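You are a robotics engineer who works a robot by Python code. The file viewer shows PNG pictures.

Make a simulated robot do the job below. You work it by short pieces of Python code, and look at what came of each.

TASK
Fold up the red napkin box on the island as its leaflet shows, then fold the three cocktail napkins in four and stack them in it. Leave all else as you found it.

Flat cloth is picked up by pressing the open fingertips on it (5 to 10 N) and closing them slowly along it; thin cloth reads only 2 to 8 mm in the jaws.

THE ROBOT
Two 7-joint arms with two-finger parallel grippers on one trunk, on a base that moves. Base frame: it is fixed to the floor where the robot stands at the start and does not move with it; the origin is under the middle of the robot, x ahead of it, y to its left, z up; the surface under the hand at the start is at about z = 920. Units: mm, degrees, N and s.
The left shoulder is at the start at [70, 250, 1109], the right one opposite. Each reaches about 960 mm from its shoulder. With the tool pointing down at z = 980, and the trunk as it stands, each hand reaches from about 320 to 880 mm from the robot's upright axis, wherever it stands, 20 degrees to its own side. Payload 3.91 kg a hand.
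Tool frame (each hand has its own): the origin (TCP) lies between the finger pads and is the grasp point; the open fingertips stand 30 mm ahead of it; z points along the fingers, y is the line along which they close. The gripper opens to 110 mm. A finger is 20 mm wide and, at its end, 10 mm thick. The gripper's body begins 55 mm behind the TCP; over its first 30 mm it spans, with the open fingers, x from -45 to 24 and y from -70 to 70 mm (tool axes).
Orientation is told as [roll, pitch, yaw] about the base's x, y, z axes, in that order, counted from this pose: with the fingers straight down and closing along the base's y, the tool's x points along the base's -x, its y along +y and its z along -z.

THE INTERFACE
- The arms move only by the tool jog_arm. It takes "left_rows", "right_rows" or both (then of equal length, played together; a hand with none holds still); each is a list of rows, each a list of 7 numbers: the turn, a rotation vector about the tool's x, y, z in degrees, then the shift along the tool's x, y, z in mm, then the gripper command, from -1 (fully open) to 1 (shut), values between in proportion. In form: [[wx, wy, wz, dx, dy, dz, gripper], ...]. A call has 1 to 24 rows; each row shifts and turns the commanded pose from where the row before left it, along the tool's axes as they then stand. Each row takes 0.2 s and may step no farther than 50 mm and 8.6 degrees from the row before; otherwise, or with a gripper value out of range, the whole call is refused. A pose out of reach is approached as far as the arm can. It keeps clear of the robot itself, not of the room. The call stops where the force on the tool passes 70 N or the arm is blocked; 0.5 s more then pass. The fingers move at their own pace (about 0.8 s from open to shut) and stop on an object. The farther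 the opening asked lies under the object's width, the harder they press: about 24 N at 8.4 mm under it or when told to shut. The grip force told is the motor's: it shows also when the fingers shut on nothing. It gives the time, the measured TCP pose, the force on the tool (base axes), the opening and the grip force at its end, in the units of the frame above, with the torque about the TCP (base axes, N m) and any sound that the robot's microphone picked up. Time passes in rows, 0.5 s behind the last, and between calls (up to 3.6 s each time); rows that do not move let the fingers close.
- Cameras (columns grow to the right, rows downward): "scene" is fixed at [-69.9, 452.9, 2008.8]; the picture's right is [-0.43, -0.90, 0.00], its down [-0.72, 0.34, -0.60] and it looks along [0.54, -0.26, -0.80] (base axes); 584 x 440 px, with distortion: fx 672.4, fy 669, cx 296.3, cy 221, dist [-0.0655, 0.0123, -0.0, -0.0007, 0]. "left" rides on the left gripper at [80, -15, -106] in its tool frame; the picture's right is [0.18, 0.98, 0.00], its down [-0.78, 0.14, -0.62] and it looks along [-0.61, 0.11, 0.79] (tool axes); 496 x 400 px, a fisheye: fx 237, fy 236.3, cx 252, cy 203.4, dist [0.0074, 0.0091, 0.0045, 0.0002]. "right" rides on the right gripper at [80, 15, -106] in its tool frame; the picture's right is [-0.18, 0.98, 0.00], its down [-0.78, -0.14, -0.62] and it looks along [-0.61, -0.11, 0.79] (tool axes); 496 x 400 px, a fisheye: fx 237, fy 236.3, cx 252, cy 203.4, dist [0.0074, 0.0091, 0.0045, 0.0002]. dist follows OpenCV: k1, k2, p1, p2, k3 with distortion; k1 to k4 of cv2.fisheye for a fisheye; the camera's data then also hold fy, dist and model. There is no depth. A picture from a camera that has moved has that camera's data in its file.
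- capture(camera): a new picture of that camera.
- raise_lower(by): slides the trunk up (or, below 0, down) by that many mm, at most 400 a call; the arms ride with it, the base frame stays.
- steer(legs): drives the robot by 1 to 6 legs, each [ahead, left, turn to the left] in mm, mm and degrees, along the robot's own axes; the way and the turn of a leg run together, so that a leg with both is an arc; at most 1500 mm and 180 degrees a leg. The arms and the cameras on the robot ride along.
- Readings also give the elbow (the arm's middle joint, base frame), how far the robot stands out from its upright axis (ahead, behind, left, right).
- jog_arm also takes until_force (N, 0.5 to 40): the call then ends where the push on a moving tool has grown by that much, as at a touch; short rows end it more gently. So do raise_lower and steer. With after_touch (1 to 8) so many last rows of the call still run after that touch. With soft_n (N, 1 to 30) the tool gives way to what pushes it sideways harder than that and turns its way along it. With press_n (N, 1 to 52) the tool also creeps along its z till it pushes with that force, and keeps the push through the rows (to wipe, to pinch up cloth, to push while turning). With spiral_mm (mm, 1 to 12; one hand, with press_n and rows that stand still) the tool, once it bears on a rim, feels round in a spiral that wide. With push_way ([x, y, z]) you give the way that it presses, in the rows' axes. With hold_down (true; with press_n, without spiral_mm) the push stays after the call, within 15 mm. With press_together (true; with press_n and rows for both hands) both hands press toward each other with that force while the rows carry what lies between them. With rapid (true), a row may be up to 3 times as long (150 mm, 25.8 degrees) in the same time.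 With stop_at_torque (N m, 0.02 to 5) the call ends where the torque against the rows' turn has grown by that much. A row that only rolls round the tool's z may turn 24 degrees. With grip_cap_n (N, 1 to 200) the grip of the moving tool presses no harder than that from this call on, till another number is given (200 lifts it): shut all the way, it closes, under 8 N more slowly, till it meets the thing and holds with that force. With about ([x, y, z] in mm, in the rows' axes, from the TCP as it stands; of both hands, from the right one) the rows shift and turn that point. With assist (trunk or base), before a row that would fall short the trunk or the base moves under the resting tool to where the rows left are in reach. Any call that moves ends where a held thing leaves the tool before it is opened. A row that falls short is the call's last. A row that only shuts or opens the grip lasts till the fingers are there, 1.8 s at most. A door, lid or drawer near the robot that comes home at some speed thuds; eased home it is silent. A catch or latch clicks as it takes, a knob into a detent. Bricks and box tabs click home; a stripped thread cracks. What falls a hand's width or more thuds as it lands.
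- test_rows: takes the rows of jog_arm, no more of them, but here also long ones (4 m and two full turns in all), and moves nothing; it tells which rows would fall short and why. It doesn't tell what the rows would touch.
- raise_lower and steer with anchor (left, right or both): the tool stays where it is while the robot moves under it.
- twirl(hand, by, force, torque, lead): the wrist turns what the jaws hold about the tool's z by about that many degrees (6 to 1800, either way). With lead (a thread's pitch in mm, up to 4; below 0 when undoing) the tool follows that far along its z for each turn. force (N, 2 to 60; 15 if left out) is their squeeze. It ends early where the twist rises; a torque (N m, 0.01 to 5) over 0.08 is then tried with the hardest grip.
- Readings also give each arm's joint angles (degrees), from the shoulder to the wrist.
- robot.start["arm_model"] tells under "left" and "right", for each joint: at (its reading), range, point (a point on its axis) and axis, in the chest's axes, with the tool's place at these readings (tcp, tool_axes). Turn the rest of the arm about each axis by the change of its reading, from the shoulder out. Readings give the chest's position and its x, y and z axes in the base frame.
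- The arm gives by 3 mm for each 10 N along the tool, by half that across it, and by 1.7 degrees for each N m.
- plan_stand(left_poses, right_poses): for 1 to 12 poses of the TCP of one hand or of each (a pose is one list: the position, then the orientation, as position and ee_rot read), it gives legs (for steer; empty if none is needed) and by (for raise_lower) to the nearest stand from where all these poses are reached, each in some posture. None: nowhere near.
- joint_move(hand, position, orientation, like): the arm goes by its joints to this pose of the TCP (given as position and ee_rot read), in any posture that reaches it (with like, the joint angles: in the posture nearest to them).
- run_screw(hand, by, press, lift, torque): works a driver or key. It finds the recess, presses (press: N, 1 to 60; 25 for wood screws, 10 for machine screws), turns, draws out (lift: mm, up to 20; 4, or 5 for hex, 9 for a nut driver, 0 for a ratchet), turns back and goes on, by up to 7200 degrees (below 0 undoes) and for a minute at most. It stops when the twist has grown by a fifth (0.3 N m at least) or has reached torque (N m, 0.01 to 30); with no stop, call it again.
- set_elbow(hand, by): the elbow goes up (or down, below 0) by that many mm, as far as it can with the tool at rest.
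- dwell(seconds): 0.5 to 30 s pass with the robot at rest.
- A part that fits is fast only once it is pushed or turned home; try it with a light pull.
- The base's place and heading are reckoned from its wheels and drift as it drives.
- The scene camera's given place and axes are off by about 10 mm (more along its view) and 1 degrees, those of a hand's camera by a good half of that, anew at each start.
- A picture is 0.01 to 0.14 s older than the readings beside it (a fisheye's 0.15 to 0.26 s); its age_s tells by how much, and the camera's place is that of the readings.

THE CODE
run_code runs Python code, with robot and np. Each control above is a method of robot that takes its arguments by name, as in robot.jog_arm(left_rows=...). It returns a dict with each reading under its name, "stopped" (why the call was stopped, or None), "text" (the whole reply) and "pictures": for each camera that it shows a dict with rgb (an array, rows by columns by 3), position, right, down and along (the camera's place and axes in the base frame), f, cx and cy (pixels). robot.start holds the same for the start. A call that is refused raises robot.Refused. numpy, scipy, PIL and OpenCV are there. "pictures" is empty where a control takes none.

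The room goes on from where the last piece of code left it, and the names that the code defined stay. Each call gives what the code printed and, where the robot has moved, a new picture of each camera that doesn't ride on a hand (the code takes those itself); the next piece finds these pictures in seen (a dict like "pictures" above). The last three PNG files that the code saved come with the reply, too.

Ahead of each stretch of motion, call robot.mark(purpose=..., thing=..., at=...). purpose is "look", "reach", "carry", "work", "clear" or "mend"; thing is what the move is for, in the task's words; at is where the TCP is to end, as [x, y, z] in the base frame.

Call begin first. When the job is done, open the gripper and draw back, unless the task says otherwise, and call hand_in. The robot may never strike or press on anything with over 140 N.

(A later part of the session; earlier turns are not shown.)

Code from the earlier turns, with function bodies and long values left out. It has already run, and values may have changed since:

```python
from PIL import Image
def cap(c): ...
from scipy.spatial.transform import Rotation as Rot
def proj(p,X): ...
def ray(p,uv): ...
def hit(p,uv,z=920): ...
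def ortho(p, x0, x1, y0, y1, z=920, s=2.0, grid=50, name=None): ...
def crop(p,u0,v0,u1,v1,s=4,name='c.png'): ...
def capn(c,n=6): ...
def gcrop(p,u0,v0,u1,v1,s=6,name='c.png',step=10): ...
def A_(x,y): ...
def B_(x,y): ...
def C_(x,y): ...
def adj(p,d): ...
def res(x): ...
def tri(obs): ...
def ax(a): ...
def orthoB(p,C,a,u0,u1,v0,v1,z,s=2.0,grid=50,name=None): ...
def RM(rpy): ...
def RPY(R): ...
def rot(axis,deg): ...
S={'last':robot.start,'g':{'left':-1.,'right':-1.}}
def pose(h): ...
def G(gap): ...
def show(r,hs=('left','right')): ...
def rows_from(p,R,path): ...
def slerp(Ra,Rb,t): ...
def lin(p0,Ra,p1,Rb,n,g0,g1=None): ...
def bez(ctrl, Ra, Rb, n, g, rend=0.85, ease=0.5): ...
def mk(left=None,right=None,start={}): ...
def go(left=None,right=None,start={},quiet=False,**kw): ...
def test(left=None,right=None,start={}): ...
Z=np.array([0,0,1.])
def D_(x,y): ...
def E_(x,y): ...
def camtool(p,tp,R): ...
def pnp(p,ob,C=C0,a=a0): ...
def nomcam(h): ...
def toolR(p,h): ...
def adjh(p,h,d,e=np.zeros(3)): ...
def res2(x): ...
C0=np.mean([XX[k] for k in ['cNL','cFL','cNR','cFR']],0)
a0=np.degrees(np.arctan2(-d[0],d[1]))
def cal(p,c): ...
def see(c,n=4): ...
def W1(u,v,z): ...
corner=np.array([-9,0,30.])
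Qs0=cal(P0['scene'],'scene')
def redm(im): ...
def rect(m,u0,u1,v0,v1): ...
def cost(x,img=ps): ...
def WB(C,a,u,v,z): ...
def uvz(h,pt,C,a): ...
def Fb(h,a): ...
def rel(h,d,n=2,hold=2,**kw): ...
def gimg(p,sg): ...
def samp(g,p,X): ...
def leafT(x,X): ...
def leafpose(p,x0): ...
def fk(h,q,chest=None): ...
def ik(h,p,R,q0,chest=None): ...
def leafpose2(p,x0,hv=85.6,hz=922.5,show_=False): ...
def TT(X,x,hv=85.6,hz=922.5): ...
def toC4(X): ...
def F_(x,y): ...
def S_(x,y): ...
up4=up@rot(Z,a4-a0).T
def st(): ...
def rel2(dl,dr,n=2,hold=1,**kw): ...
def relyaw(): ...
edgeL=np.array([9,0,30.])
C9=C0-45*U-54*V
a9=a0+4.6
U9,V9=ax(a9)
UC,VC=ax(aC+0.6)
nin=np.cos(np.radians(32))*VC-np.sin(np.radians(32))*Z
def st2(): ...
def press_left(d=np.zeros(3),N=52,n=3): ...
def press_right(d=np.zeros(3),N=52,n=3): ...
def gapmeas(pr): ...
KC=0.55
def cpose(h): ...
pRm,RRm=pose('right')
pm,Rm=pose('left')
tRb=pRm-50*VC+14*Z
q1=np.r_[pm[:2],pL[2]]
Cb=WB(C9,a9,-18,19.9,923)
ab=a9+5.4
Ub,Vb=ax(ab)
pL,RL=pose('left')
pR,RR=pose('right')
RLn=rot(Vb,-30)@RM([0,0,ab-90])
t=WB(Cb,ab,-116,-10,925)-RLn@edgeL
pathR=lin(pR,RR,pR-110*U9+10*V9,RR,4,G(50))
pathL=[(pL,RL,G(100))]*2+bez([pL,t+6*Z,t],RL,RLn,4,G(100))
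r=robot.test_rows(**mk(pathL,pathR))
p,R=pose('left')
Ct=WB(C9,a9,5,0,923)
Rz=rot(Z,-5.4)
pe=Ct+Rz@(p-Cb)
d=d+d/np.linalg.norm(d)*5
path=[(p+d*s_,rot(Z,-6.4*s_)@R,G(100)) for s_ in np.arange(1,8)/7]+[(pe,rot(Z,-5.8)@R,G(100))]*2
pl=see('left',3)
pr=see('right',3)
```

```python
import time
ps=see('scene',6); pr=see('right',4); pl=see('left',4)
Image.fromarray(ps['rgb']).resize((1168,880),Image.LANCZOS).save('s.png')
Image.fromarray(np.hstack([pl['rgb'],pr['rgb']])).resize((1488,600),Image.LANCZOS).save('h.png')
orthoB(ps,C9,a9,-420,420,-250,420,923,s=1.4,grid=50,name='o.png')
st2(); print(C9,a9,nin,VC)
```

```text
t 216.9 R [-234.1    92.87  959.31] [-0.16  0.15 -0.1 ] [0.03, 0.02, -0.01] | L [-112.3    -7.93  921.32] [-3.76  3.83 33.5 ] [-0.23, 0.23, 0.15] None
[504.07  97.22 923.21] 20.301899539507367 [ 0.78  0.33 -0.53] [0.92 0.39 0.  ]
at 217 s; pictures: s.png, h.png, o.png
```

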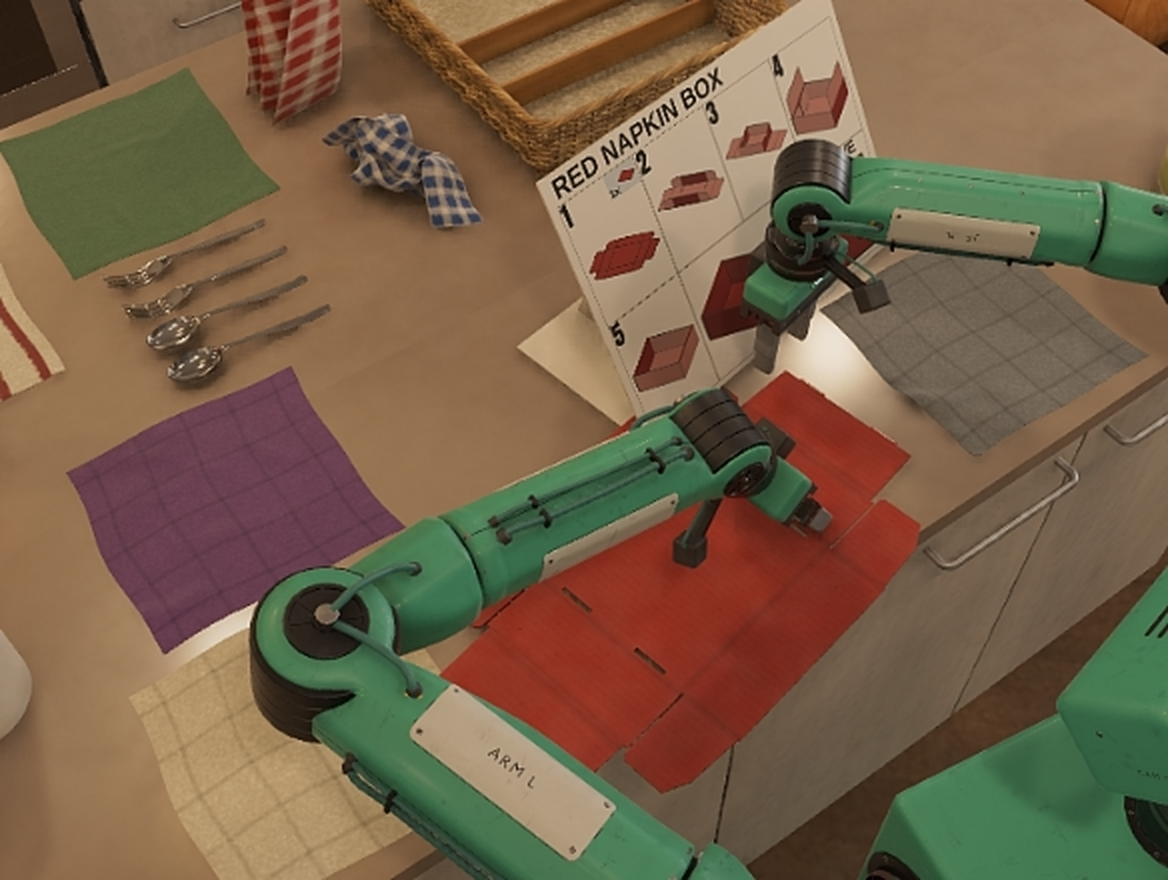

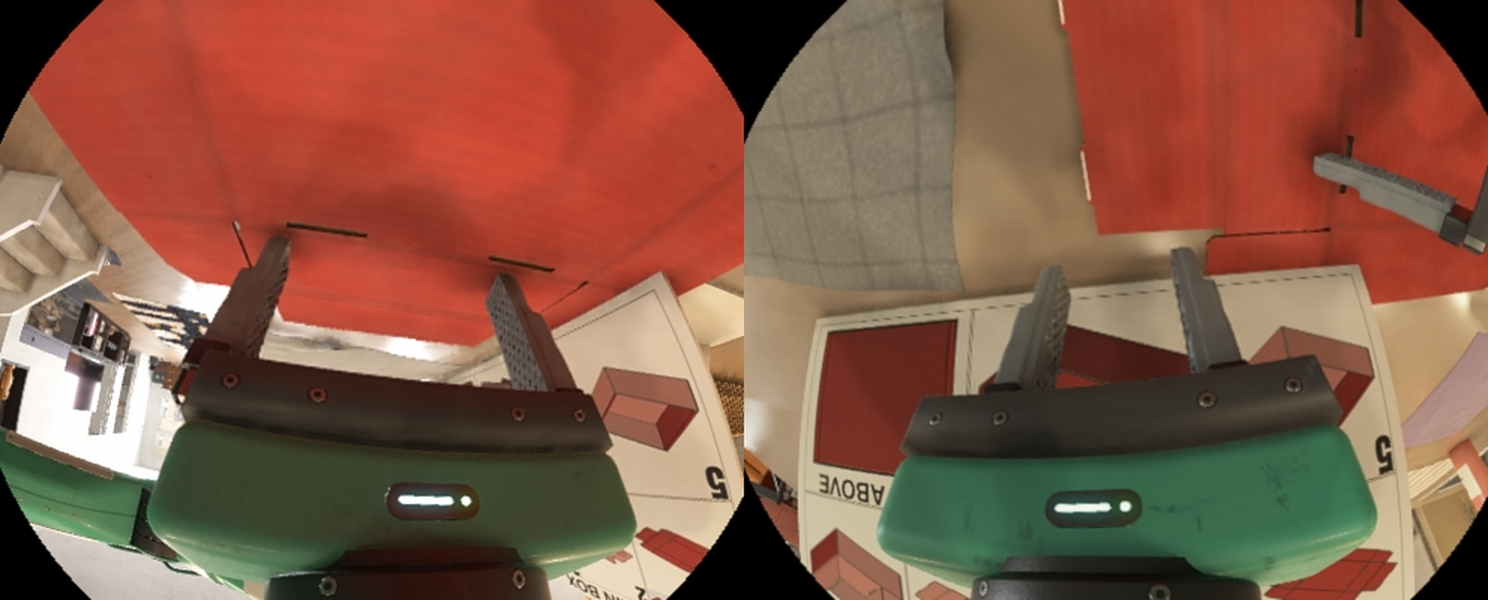

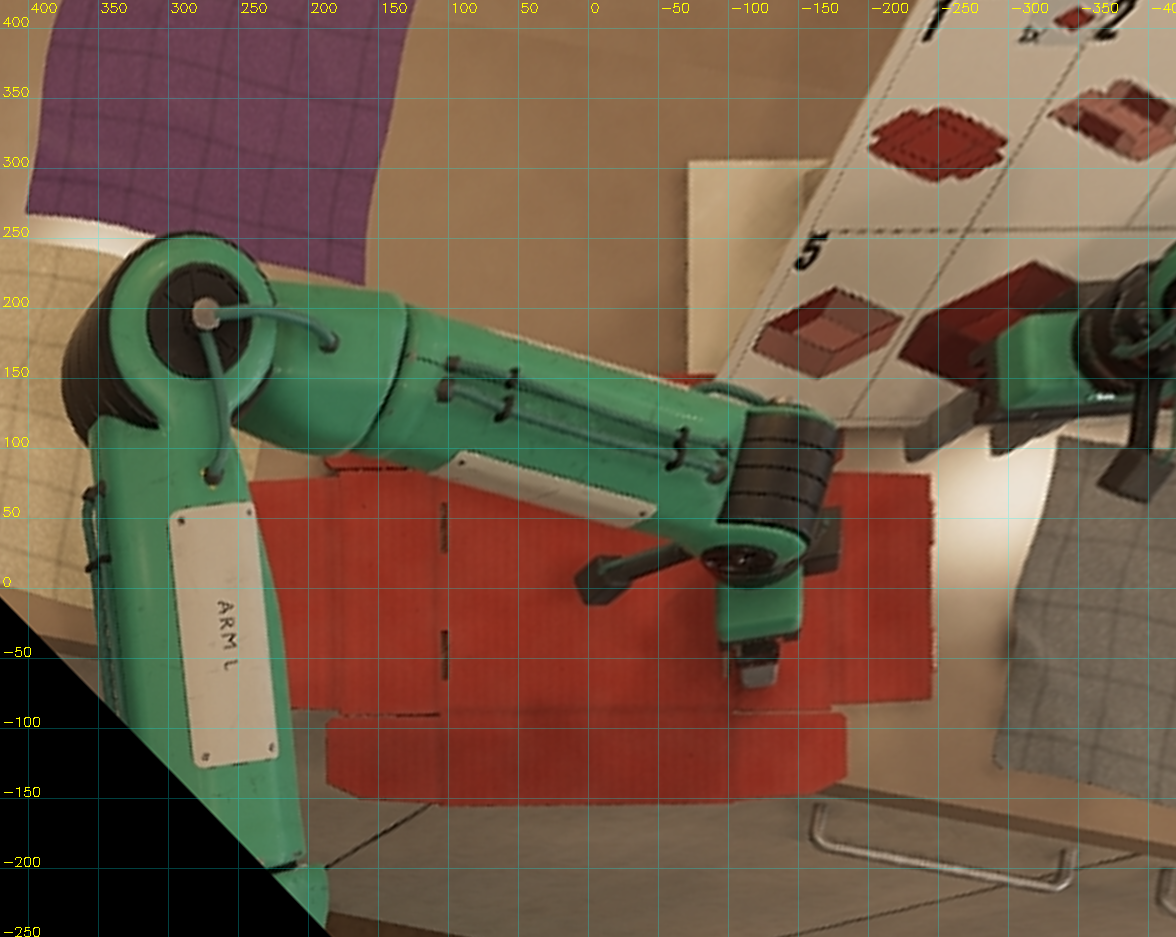

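```python
U9,V9=ax(a9)
print(gapmeas(pr))
p,R=pose('right')
Rn=rot(U9,-4)@RM([0,0,a9])
tg=WB(C9,a9,-120,115,945)-Rn@corner
print(p,tg,RPY(Rn))
path=bez([p,WB(C9,a9,-140,95,957)-Rn@corner,tg],R,Rn,7,G(50))
test(right=path)
orthoB(pr,C9,a9,-260,-40,0,200,923,s=4,grid=20,name='o.png');
```

```text
[np.float64(87.2), np.float64(26.3), np.float64(87.5), np.float64(26.3)]
[664.3 -94.8 989.2] [643.18  20.73 974.3 ] [-0.  -4.  20.3]
every row is in reach
at 217 s; pictures: scene, o.png
```

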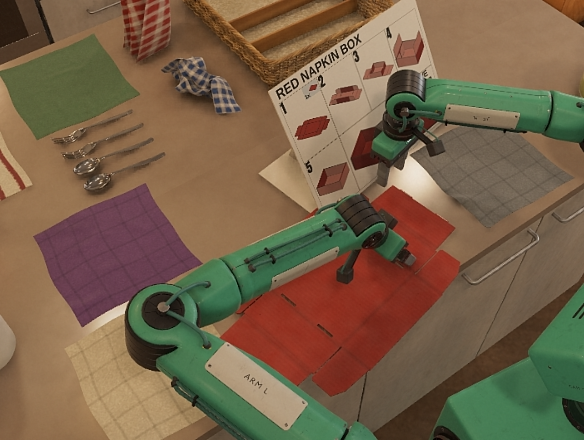

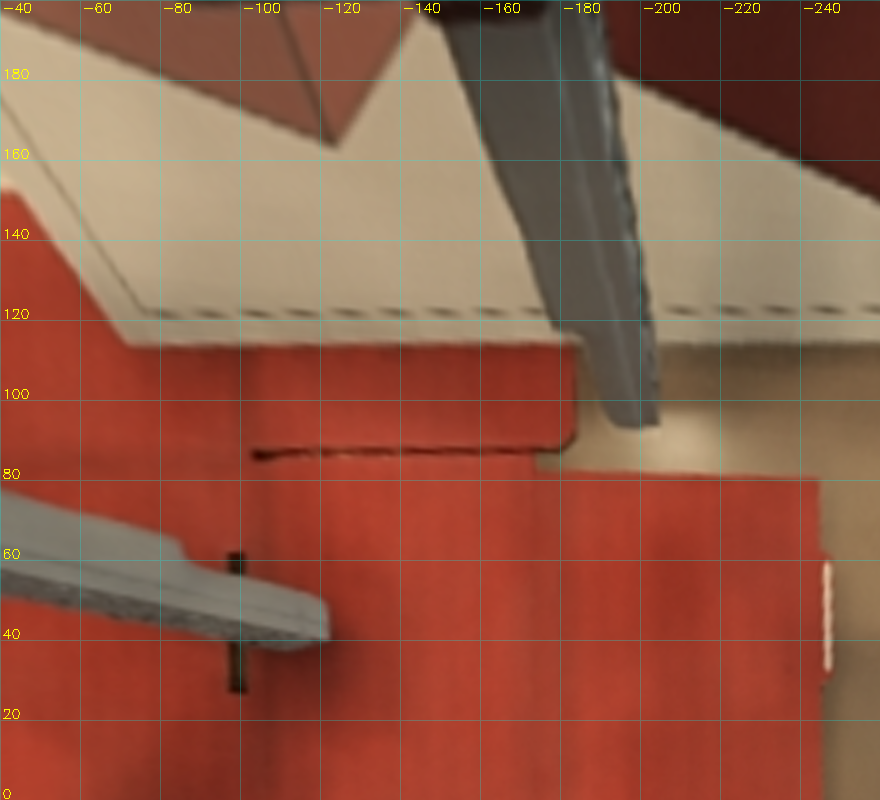

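```python
VC=V9.copy(); nin=np.cos(np.radians(32))*V9-np.sin(np.radians(32))*Z
robot.mark(purpose='mend',thing='leaflet clamped on the box blank',at=[float(v) for v in tg])
go(right=path,quiet=True); st2()
press_left(N=52); st2()
press_right(11*nin,N=9); st2()
pr=see('right',3); print(gapmeas(pr))
orthoB(pr,C9,a9,-260,-40,0,200,923,s=4,grid=20,name='o.png');
```

```text
t 219.5 R [-121.57  115.98  944.4 ] [-0.03  0.09  0.2 ] [0.01, 0.02, 0.0] | L [-112.25   -7.93  921.3 ] [-4.26  3.44 33.1 ] [-0.23, 0.25, 0.18] None
t 220.3 R [-120.57  115.6   944.5 ] [-0.07  0.19  0.  ] [0.01, 0.03, 0.0] | L [-112.21   -7.93  921.1 ] [-3.34  4.42 52.2 ] [-0.42, 0.42, 0.18] None
t 221.3 R [-120.42  122.66  940.49] [ -0.31 -18.77  11.3 ] [-0.07, 0.47, 0.09] | L [-112.17   -7.88  921.3 ] [-2.79  8.99 50.4 ] [-0.36, 0.28, 0.1] None
[np.float64(88.3), np.float64(26.2), np.float64(88.7), np.float64(25.8)]
at 221 s; pictures: scene, o.png
```

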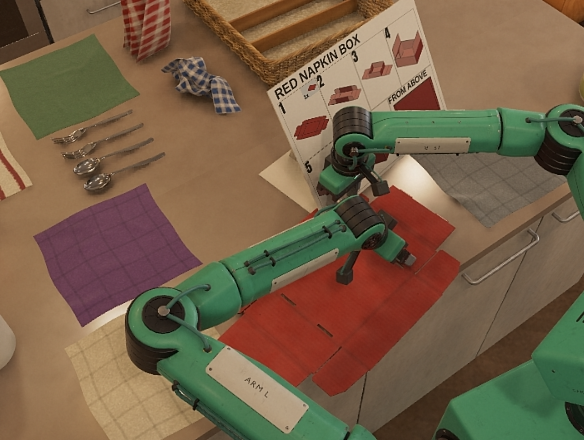

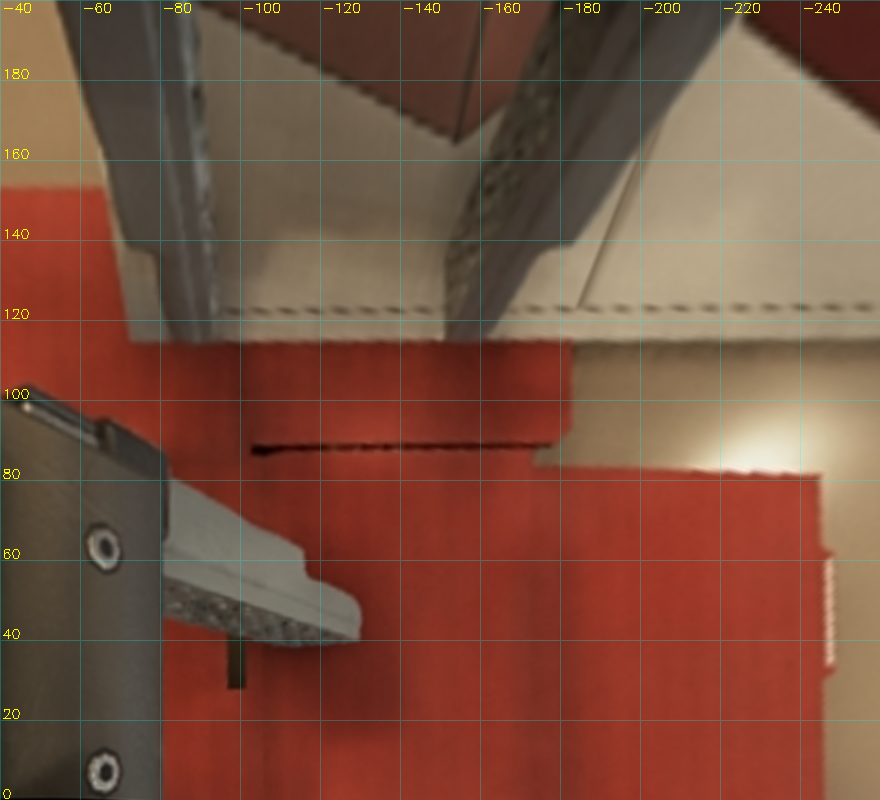

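```python
press_left(-5*V9,N=52,n=2); st2()
press_right(N=35,n=2); st2()
press_left(-5*V9,N=52,n=2); st2()
press_right(N=52,n=2); st2()
pr=see('right',3); print(gapmeas(pr))
S['last']=robot.dwell(seconds=20); st2()
pr=see('right',3); print(gapmeas(pr))
orthoB(pr,C9,a9,-260,-40,0,200,923,s=4,grid=20,name='o.png');
```

```text
t 222.2 R [-120.36  121.99  940.21] [ 0.34 -7.55  4.7 ] [-0.05, 0.2, 0.12] | L [-112.22   -7.86  921.13] [-3.77 14.81 53.5 ] [-0.45, 0.3, 0.03] None
t 222.9 R [-119.99  122.83  941.25] [ -0.12 -20.73  12.1 ] [-0.09, 0.47, 0.1] | L [-112.18   -7.86  921.33] [-4.13 19.8  51.4 ] [-0.4, 0.32, 0.02] None
t 223.6 R [-120.    123.47  941.54] [ -0.22 -31.96  18.7 ] [-0.21, 0.71, 0.06] | L [-111.74   -9.47  921.53] [-2.71 30.67 50.8 ] [-0.41, 0.39, 0.05] None
t 224.2 R [-119.15  123.75  942.59] [ -0.43 -41.21  24.  ] [-0.25, 0.92, 0.04] | L [-111.55   -9.87  921.42] [-3.38 31.91 48.4 ] [-0.43, 0.39, 0.14] None
[np.float64(88.8), np.float64(26.2), np.float64(89.0), np.float64(26.2)]
t 244.2 R [-118.84  125.63  942.23] [ -0.26 -42.53  24.8 ] [-0.31, 1.0, 0.01] | L [-111.27   -9.75  921.32] [-3.44 31.78 50.1 ] [-0.45, 0.42, 0.19] None
[np.float64(88.7), np.float64(27.5), np.float64(89.0), np.float64(27.2)]
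at 244 s; pictures: scene, o.png
```

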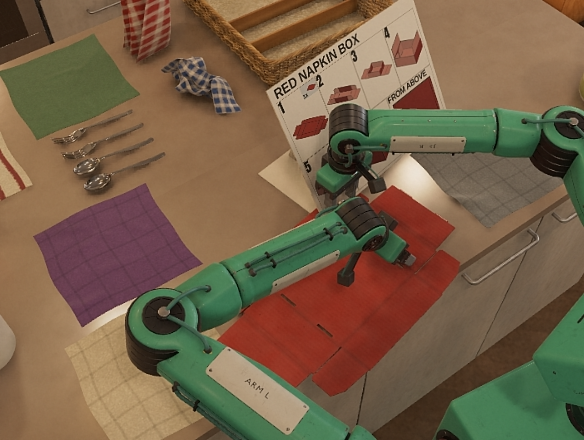

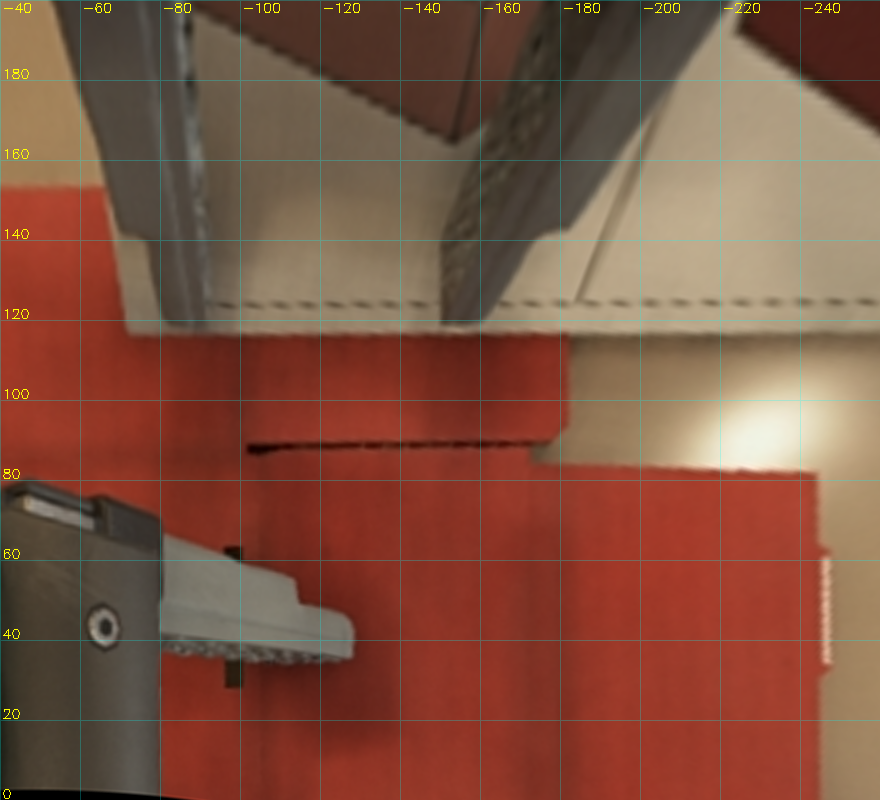

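```python
def cyc(n):
    global pr
    for i in range(n):
        S['last']=robot.dwell(seconds=30); st2()
        pr=see('right',2); g=gapmeas(pr); print([float(x) for x in g],flush=True)
        Fr=Fb('right',a9); ur=uvz('right',corner,C9,a9)
        if abs(g[0]-g[2])>2.5 or abs(g[1]-g[3])>2.0 or abs(ur[0]+120)>6 or -Fr[1]<34 or ur[2]<932 or g[0]>97: print('check'); break
t0=time.time(); cyc(4); print(time.time()-t0)
orthoB(pr,C9,a9,-260,-40,0,200,923,s=4,grid=20,name='o.png');
```

```text
t 274.2 R [-119.1   127.46  941.43] [  0.15 -42.49  24.6 ] [-0.37, 0.96, -0.02] | L [-110.9    -9.6   921.32] [-2.82 32.12 50.2 ] [-0.45, 0.42, 0.21] None
[89.2, 29.3, 89.7, 28.8]
t 304.2 R [-118.88  129.51  940.35] [ -0.42 -42.38  24.5 ] [-0.3, 0.98, -0.02] | L [-110.74   -9.47  921.32] [-2.42 32.48 50.2 ] [-0.46, 0.45, 0.22] None
[89.7, 31.3, 90.2, 30.8]
t 334.2 R [-118.56  131.23  939.15] [  0.04 -41.89  24.4 ] [-0.36, 0.94, -0.04] | L [-110.65   -9.44  921.32] [-1.92 32.56 50.4 ] [-0.45, 0.46, 0.2] None
[90.3, 33.2, 90.7, 32.8]
t 364.2 R [-118.63  132.72  938.05] [ -0.06 -41.92  24.4 ] [-0.35, 0.95, -0.05] | L [-110.44   -9.28  921.2 ] [-1.59 33.11 50.3 ] [-0.48, 0.49, 0.18] None
[90.7, 35.0, 91.2, 34.5]
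157.06291222572327
at 364 s; pictures: scene, o.png
```

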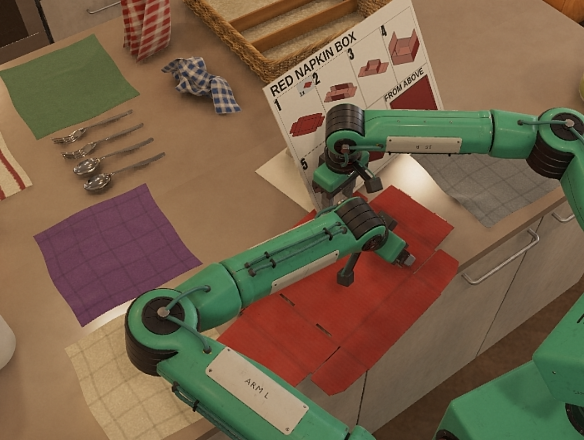

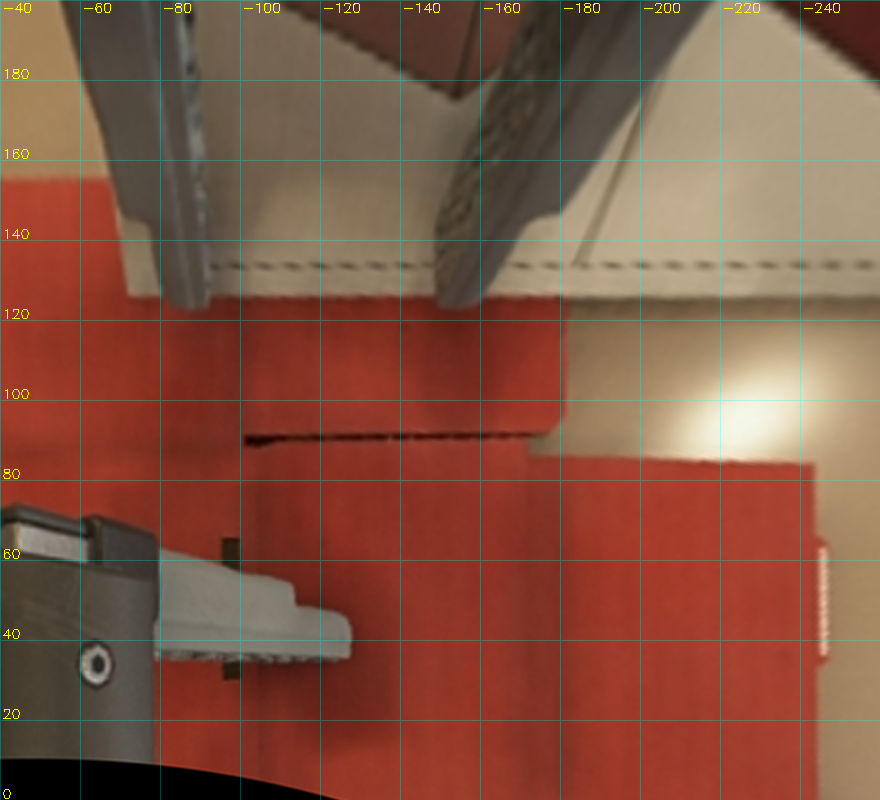

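```python
tup=np.sin(np.radians(32))*V9+np.cos(np.radians(32))*Z
press_right(9*tup,N=52,n=4); st2()
cyc(4)
orthoB(pr,C9,a9,-260,-40,0,200,923,s=4,grid=20,name='o.png');
```

```text
t 365.4 R [-119.07  137.3   945.53] [ -0.05 -45.12  25.9 ] [-0.36, 0.99, -0.05] | L [-110.46   -9.81  921.2 ] [-1.81 33.13 49.3 ] [-0.5, 0.51, 0.18] None
t 395.4 R [-119.06  139.55  945.43] [ -0.38 -42.79  24.9 ] [-0.33, 1.04, -0.06] | L [-110.43   -9.59  921.2 ] [-1.42 32.95 49.7 ] [-0.48, 0.5, 0.16] None
[91.5, 36.7, 92.0, 36.2]
t 425.4 R [-118.6   140.41  943.45] [  0.19 -42.58  24.4 ] [-0.38, 0.96, -0.05] | L [-110.37   -9.48  921.2 ] [-1.29 32.89 49.8 ] [-0.49, 0.51, 0.16] None
[91.8, 38.7, 92.3, 38.0]
t 455.4 R [-119.11  142.22  942.65] [  0.12 -42.39  24.6 ] [-0.37, 0.98, -0.03] | L [-110.29   -9.18  921.2 ] [-1.29 32.89 49.4 ] [-0.5, 0.5, 0.13] None
[92.3, 40.2, 92.7, 39.8]
t 485.4 R [-119.42  144.02  942.35] [ -0.04 -42.56  24.7 ] [-0.32, 0.98, 0.05] | L [-110.26   -9.27  921.1 ] [-1.2  32.93 49.3 ] [-0.51, 0.51, 0.11] None
[92.8, 41.7, 93.2, 41.5]
at 485 s; pictures: scene, o.png
```

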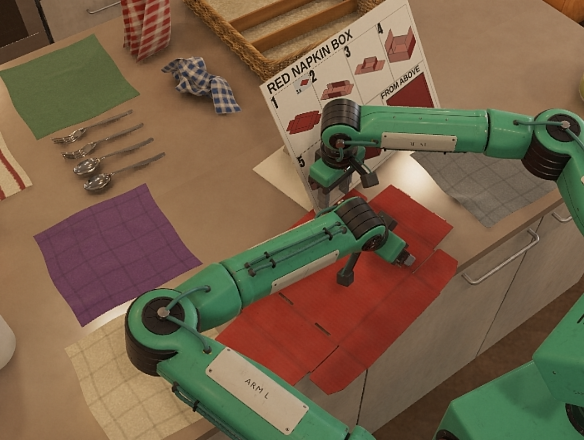

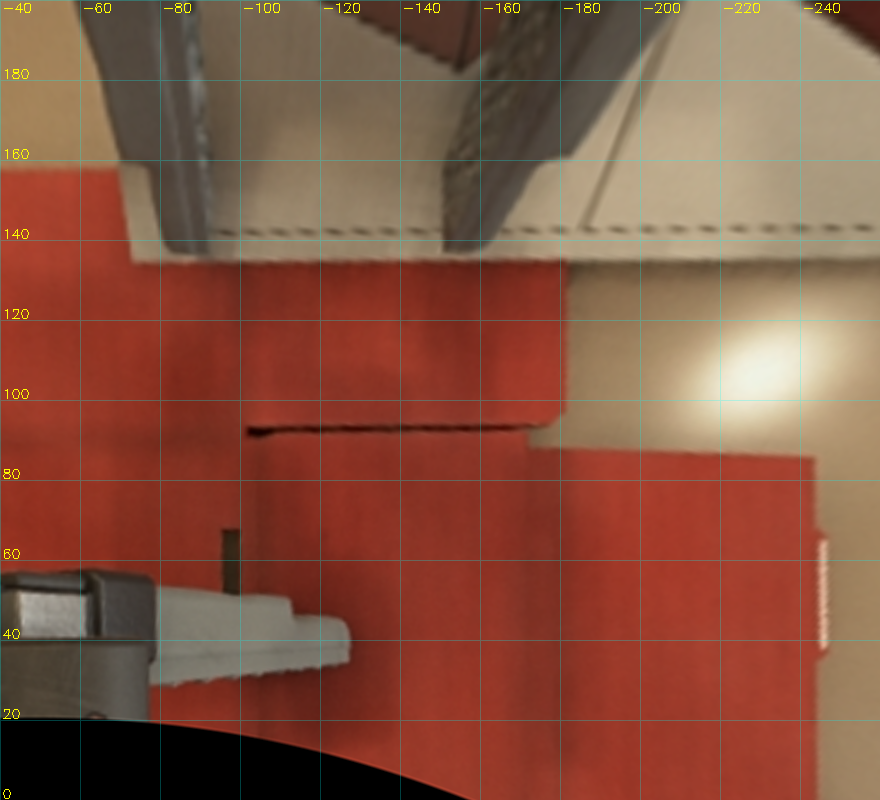

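```python
def cyc(n):
    global pr
    for i in range(n):
        S['last']=robot.dwell(seconds=30); st2()
        pr=see('right',2); g=gapmeas(pr); print([float(x) for x in g],flush=True)
        Fr=Fb('right',a9); ur=uvz('right',corner,C9,a9)
        if abs(g[0]-g[2])>2.5 or abs(g[1]-g[3])>2.0 or abs(ur[0]+120)>6 or -Fr[1]<34 or ur[2]<932 or g[0]>106 or g[1]>62: print('check'); break
press_right(5*tup,N=52,n=3); st2()
cyc(5)
orthoB(pr,C9,a9,-260,-40,0,200,923,s=4,grid=20,name='o.png');
```

```text
t 486.4 R [-118.29  146.41  946.53] [ -0.27 -44.24  25.8 ] [-0.31, 1.03, 0.05] | L [-110.25   -9.59  921.1 ] [-0.98 32.9  49.2 ] [-0.5, 0.51, 0.12] None
t 516.4 R [-118.28  148.22  945.55] [ -0.44 -41.75  24.4 ] [-0.24, 1.01, 0.19] | L [-110.27   -9.37  921.12] [-2.16 33.21 50.  ] [-0.51, 0.51, 0.12] None
[93.5, 43.3, 93.8, 43.5]
t 546.4 R [-118.85  149.78  945.25] [ -0.74 -42.39  24.7 ] [-0.16, 1.01, 0.34] | L [-110.15   -9.42  921.12] [-1.9 33.1 49.9] [-0.51, 0.52, 0.13] None
[94.2, 44.7, 94.3, 45.3]
t 576.4 R [-118.45  150.65  943.95] [ -1.01 -42.81  24.9 ] [-0.1, 1.02, 0.44] | L [-110.09   -9.48  921.  ] [-1.68 33.07 50.1 ] [-0.46, 0.53, 0.14] None
[94.7, 46.2, 94.8, 47.2]
t 606.4 R [-118.26  152.07  943.15] [ -1.04 -42.72  24.7 ] [-0.08, 1.03, 0.52] | L [-109.83   -9.91  920.9 ] [-1.13 32.74 49.9 ] [-0.5, 0.53, 0.16] None
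[95.2, 47.3, 95.3, 48.5]
t 636.4 R [-118.37  153.17  942.65] [ -1.21 -42.56  24.8 ] [-0.03, 1.06, 0.6] | L [-109.77   -9.77  920.9 ] [-1.17 32.84 50.1 ] [-0.46, 0.55, 0.17] None
[95.5, 48.5, 95.7, 49.8]
at 636 s; pictures: scene, o.png
```

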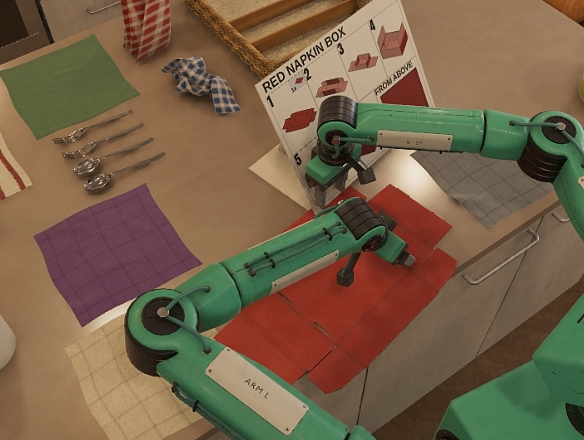

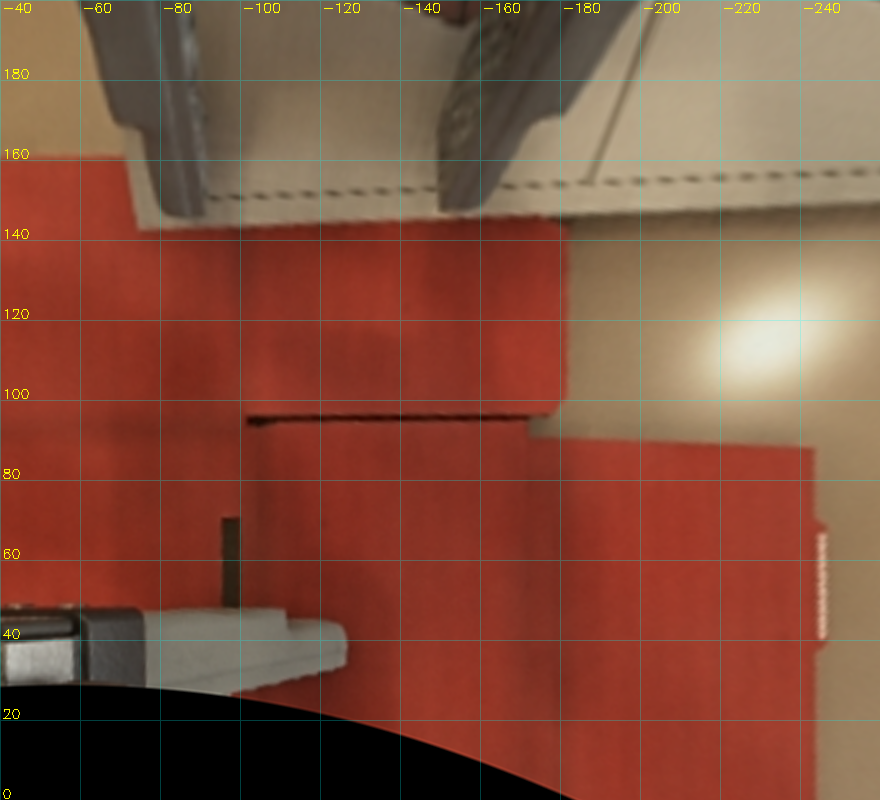

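```python
press_right(2*tup,N=52,n=2); st2()
def cyc(n):
    global pr
    for i in range(n):
        S['last']=robot.dwell(seconds=30); st2()
        pr=see('right',2); g=gapmeas(pr); print([float(x) for x in g],flush=True)
        Fr=Fb('right',a9); ur=uvz('right',corner,C9,a9)
        if abs(g[0]-g[2])>2.5 or abs(g[1]-g[3])>3.5 or abs(ur[0]+120)>6 or -Fr[1]<34 or ur[2]<932 or g[0]>106 or g[1]>62: print('check'); break
cyc(5)
orthoB(pr,C9,a9,-260,-40,20,220,923,s=4,grid=20,name='o.png');
```

```text
t 637.1 R [-118.2   154.73  944.35] [ -1.36 -43.58  25.4 ] [-0.04, 1.06, 0.6] | L [-109.79   -9.99  920.9 ] [-1.01 33.   50.2 ] [-0.47, 0.56, 0.17] None
t 667.1 R [-118.81  155.65  943.85] [ -1.23 -42.79  25.  ] [-0.02, 1.06, 0.66] | L [-109.77   -9.77  921.  ] [-0.82 33.07 50.1 ] [-0.48, 0.55, 0.18] None
[96.2, 49.7, 96.3, 51.0]
t 697.1 R [-117.95  159.45  942.05] [ -2.54 -43.27  25.4 ] [0.15, 1.2, 1.01] | L [-107.7   -14.33  920.66] [ 6.66 24.64 53.6 ] [-0.38, 0.82, -0.31] None
[98.7, 52.0, 98.0, 55.0]
t 727.3 R [-118.59  169.56  934.81] [ -2.54 -36.66  21.  ] [0.24, 0.93, 0.96] | L [-108.87  -12.41  920.89] [ 2.49 22.67 53.7 ] [-0.22, 0.2, 0.76] None
[111.0, 54.2, 107.7, 59.7]
check
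at 727 s; pictures: scene, o.png
```

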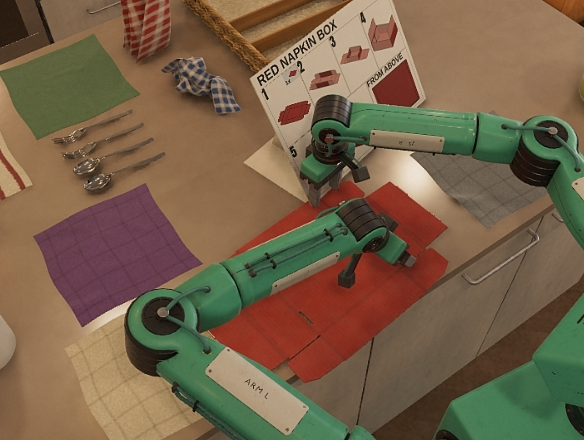

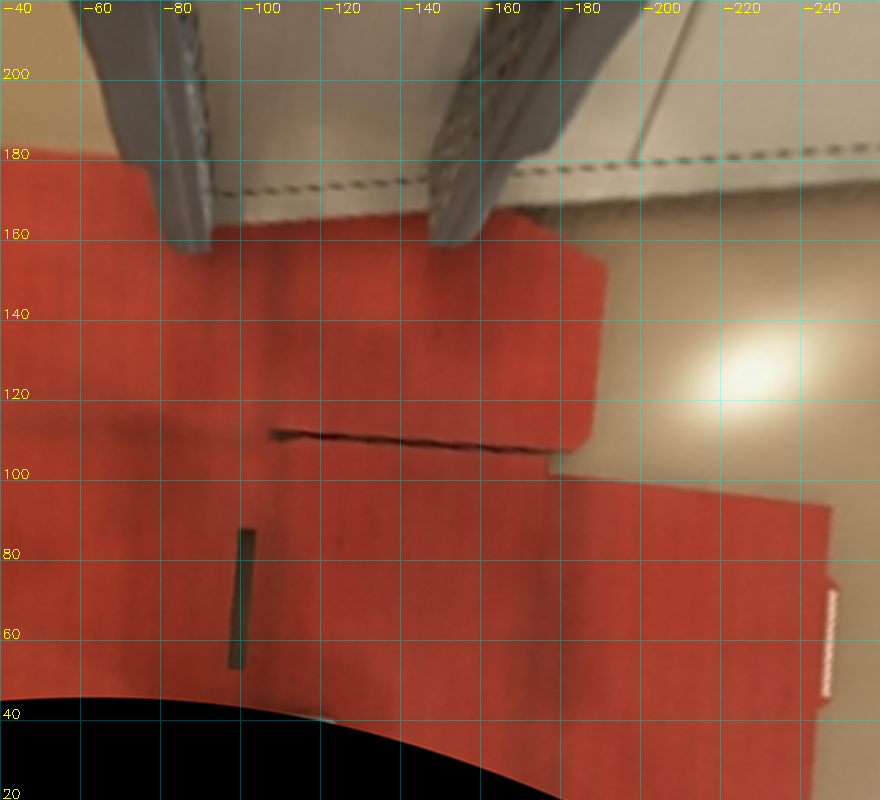

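```python
ps=see('scene',6); pl=see('left',4); pr=see('right',4)
Image.fromarray(np.hstack([pl['rgb'],pr['rgb']])).resize((1488,600),Image.LANCZOS).save('h.png')
orthoB(ps,C9,a9,-420,420,-250,420,923,s=1.4,grid=50,name='o.png')
orthoB(pl,C9,a9,-220,40,-120,220,923,s=3,grid=20,name='o2.png')
print(S['last']['text'])
```

```text
t: 727.3
left_position: [527.2, -1.5, 951.1]
left_ee_rot: [-0.1, -32.0, -68.3]
left_contact_force: [20.4, 10.2, 53.7]
left_mean force: [21.27, 13.24, 52.6]
left_still pressing with: 52
left_moment: [-0.22, 0.2, 0.76]
left_finger_gap: 94.1
left_finger_force: 0.2
left_joint angles: [100.0, 32.6, -101.6, 114.3, 87.2, -49.9, 15.6]
left_elbow: [413.1, 449.0, 1167.0]
right_position: [694.9, 40.6, 964.4]
right_ee_rot: [0.7, -2.4, 22.3]
right_contact_force: [-33.5, -15.1, 21.0]
right_mean force: [-37.78, -16.42, 24.01]
right_still pressing with: 52
right_moment: [0.24, 0.93, 0.96]
right_finger_gap: 49.8
right_finger_force: 0.2
right_joint angles: [96.3, 4.4, -94.6, 60.7, -83.2, 87.2, -146.3]
right_elbow: [468.1, -261.0, 1153.0]
trunk travel left (down, up): [-545.0, 395.0]
robot x, y, heading: [3.3, 1.4, 0.2]
stands out: [750.0, 290.0, 520.0, 340.0]
chest position: [-3.0, -0.0, 1110.4]
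chest axes: [[1.0, 0.0, 0.0031], [0.0, 1.0, -0.0002], [-0.0031, 0.0002, 1.0]]
at 731 s; pictures: h.png, o.png, o2.png
```

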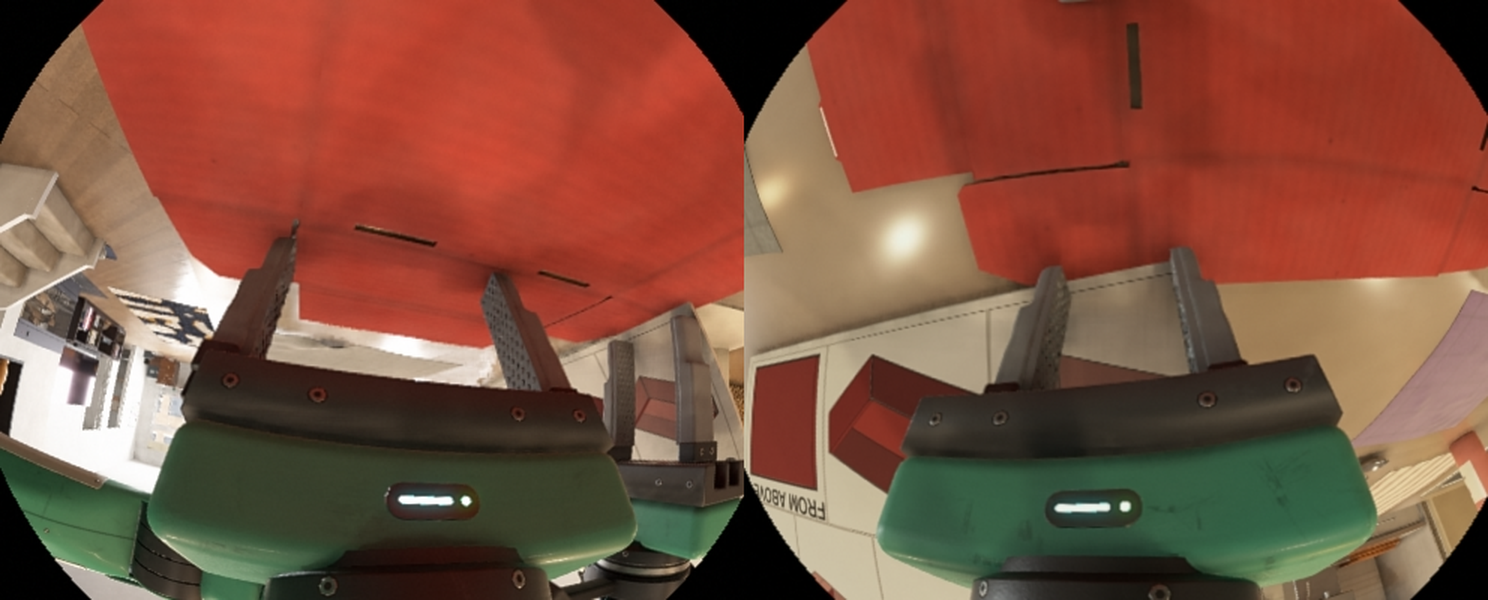

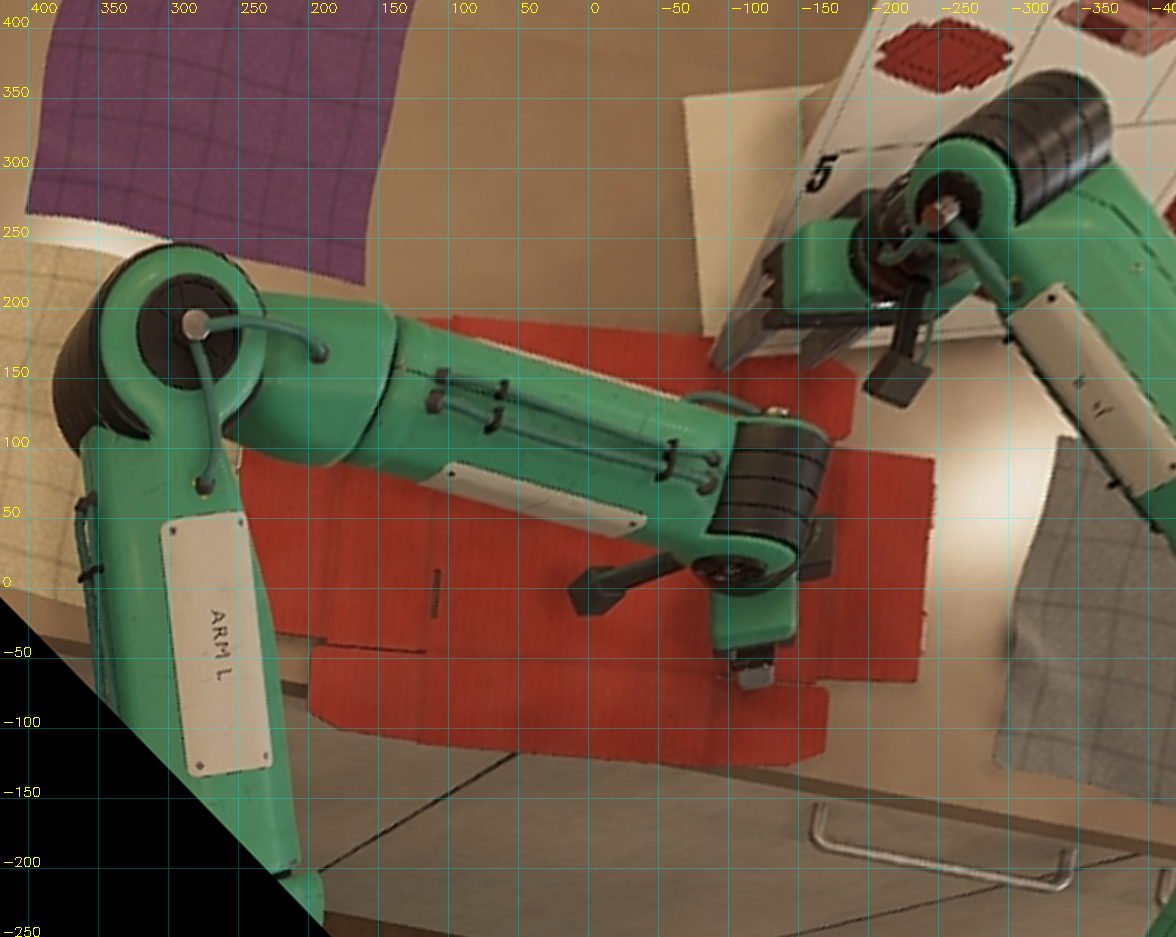

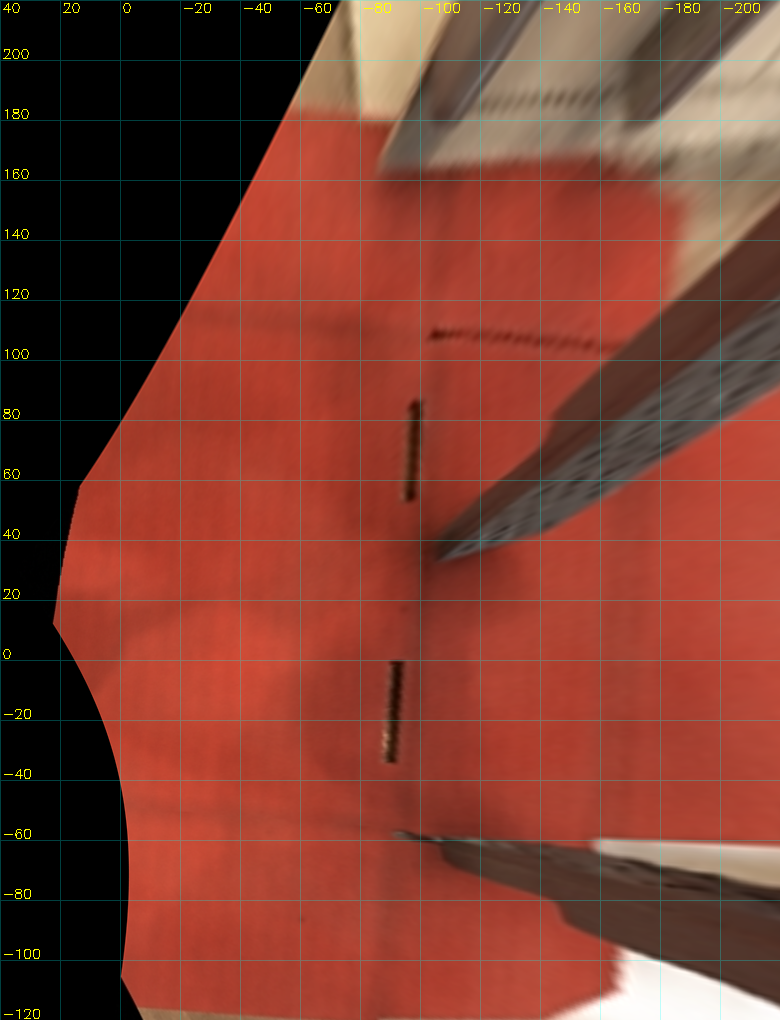

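```python
x,e=leafpose(ps,[-40,0,0,9,0,0]); print(x,e)
orthoB(ps,C0,a0,-650,300,-200,750,920,s=1.0,grid=50,name='o.png')
orthoB(Qs0,C0,a0,-650,300,-200,750,920,s=1.0,grid=50,name='o2.png');
```

```text
[-42.94   4.72  -1.77   9.75  -0.62  -0.3 ] 0.1898705957390061
at 731 s; pictures: o.png, o2.png
```

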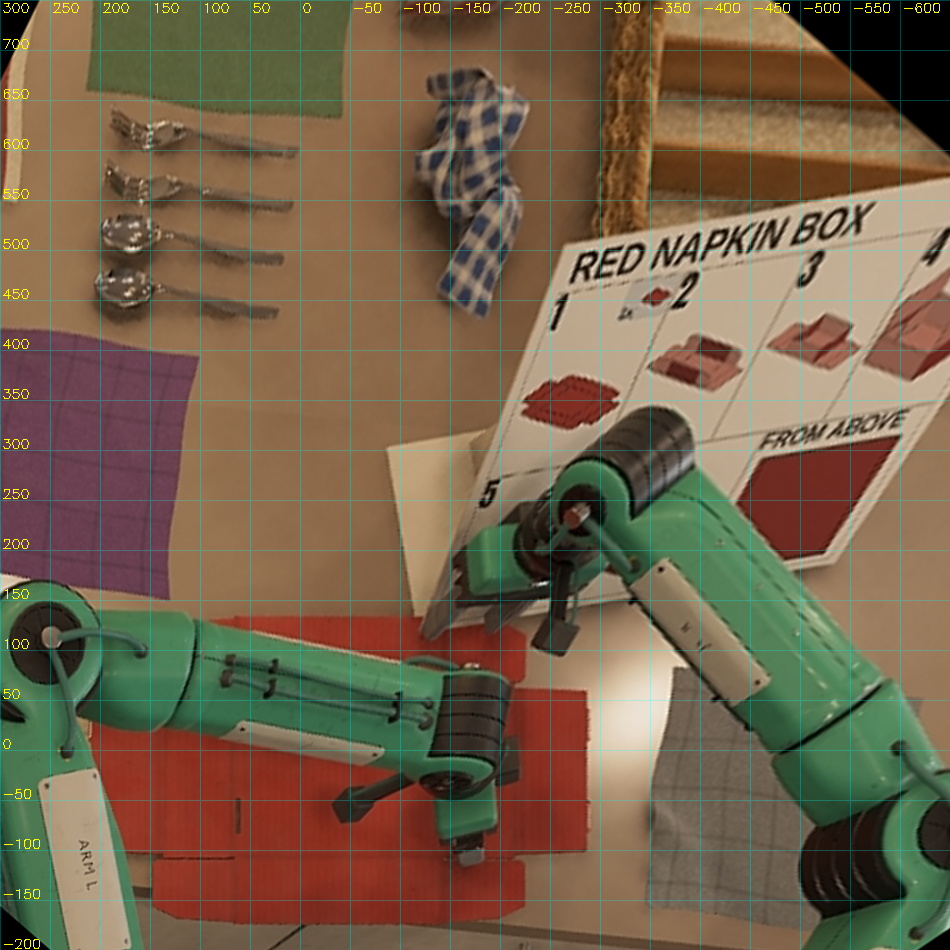

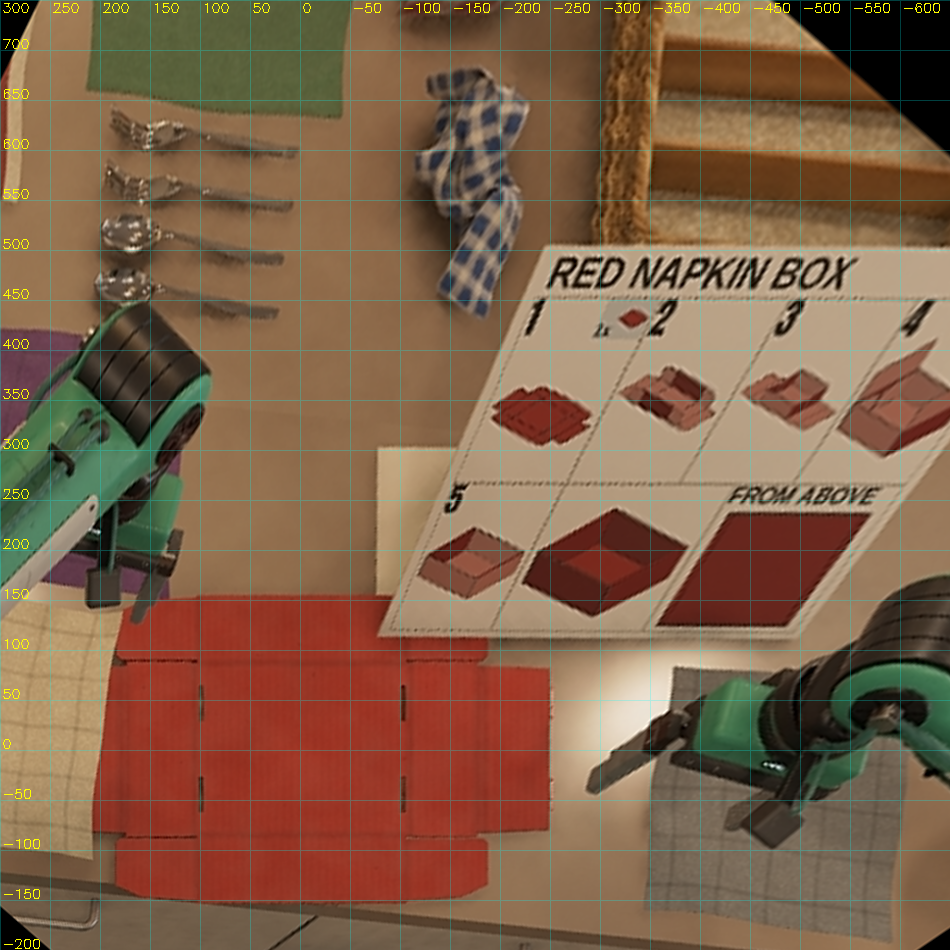

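```python
old=dict(ps); old['rgb']=np.array(Image.open('s.png').resize((584,440),Image.LANCZOS))[...,:3]
orthoB(old,C0,a0,-650,-100,300,750,920,s=1.6,grid=50,name='o.png');
```

```text
at 731 s; pictures: o.png
```

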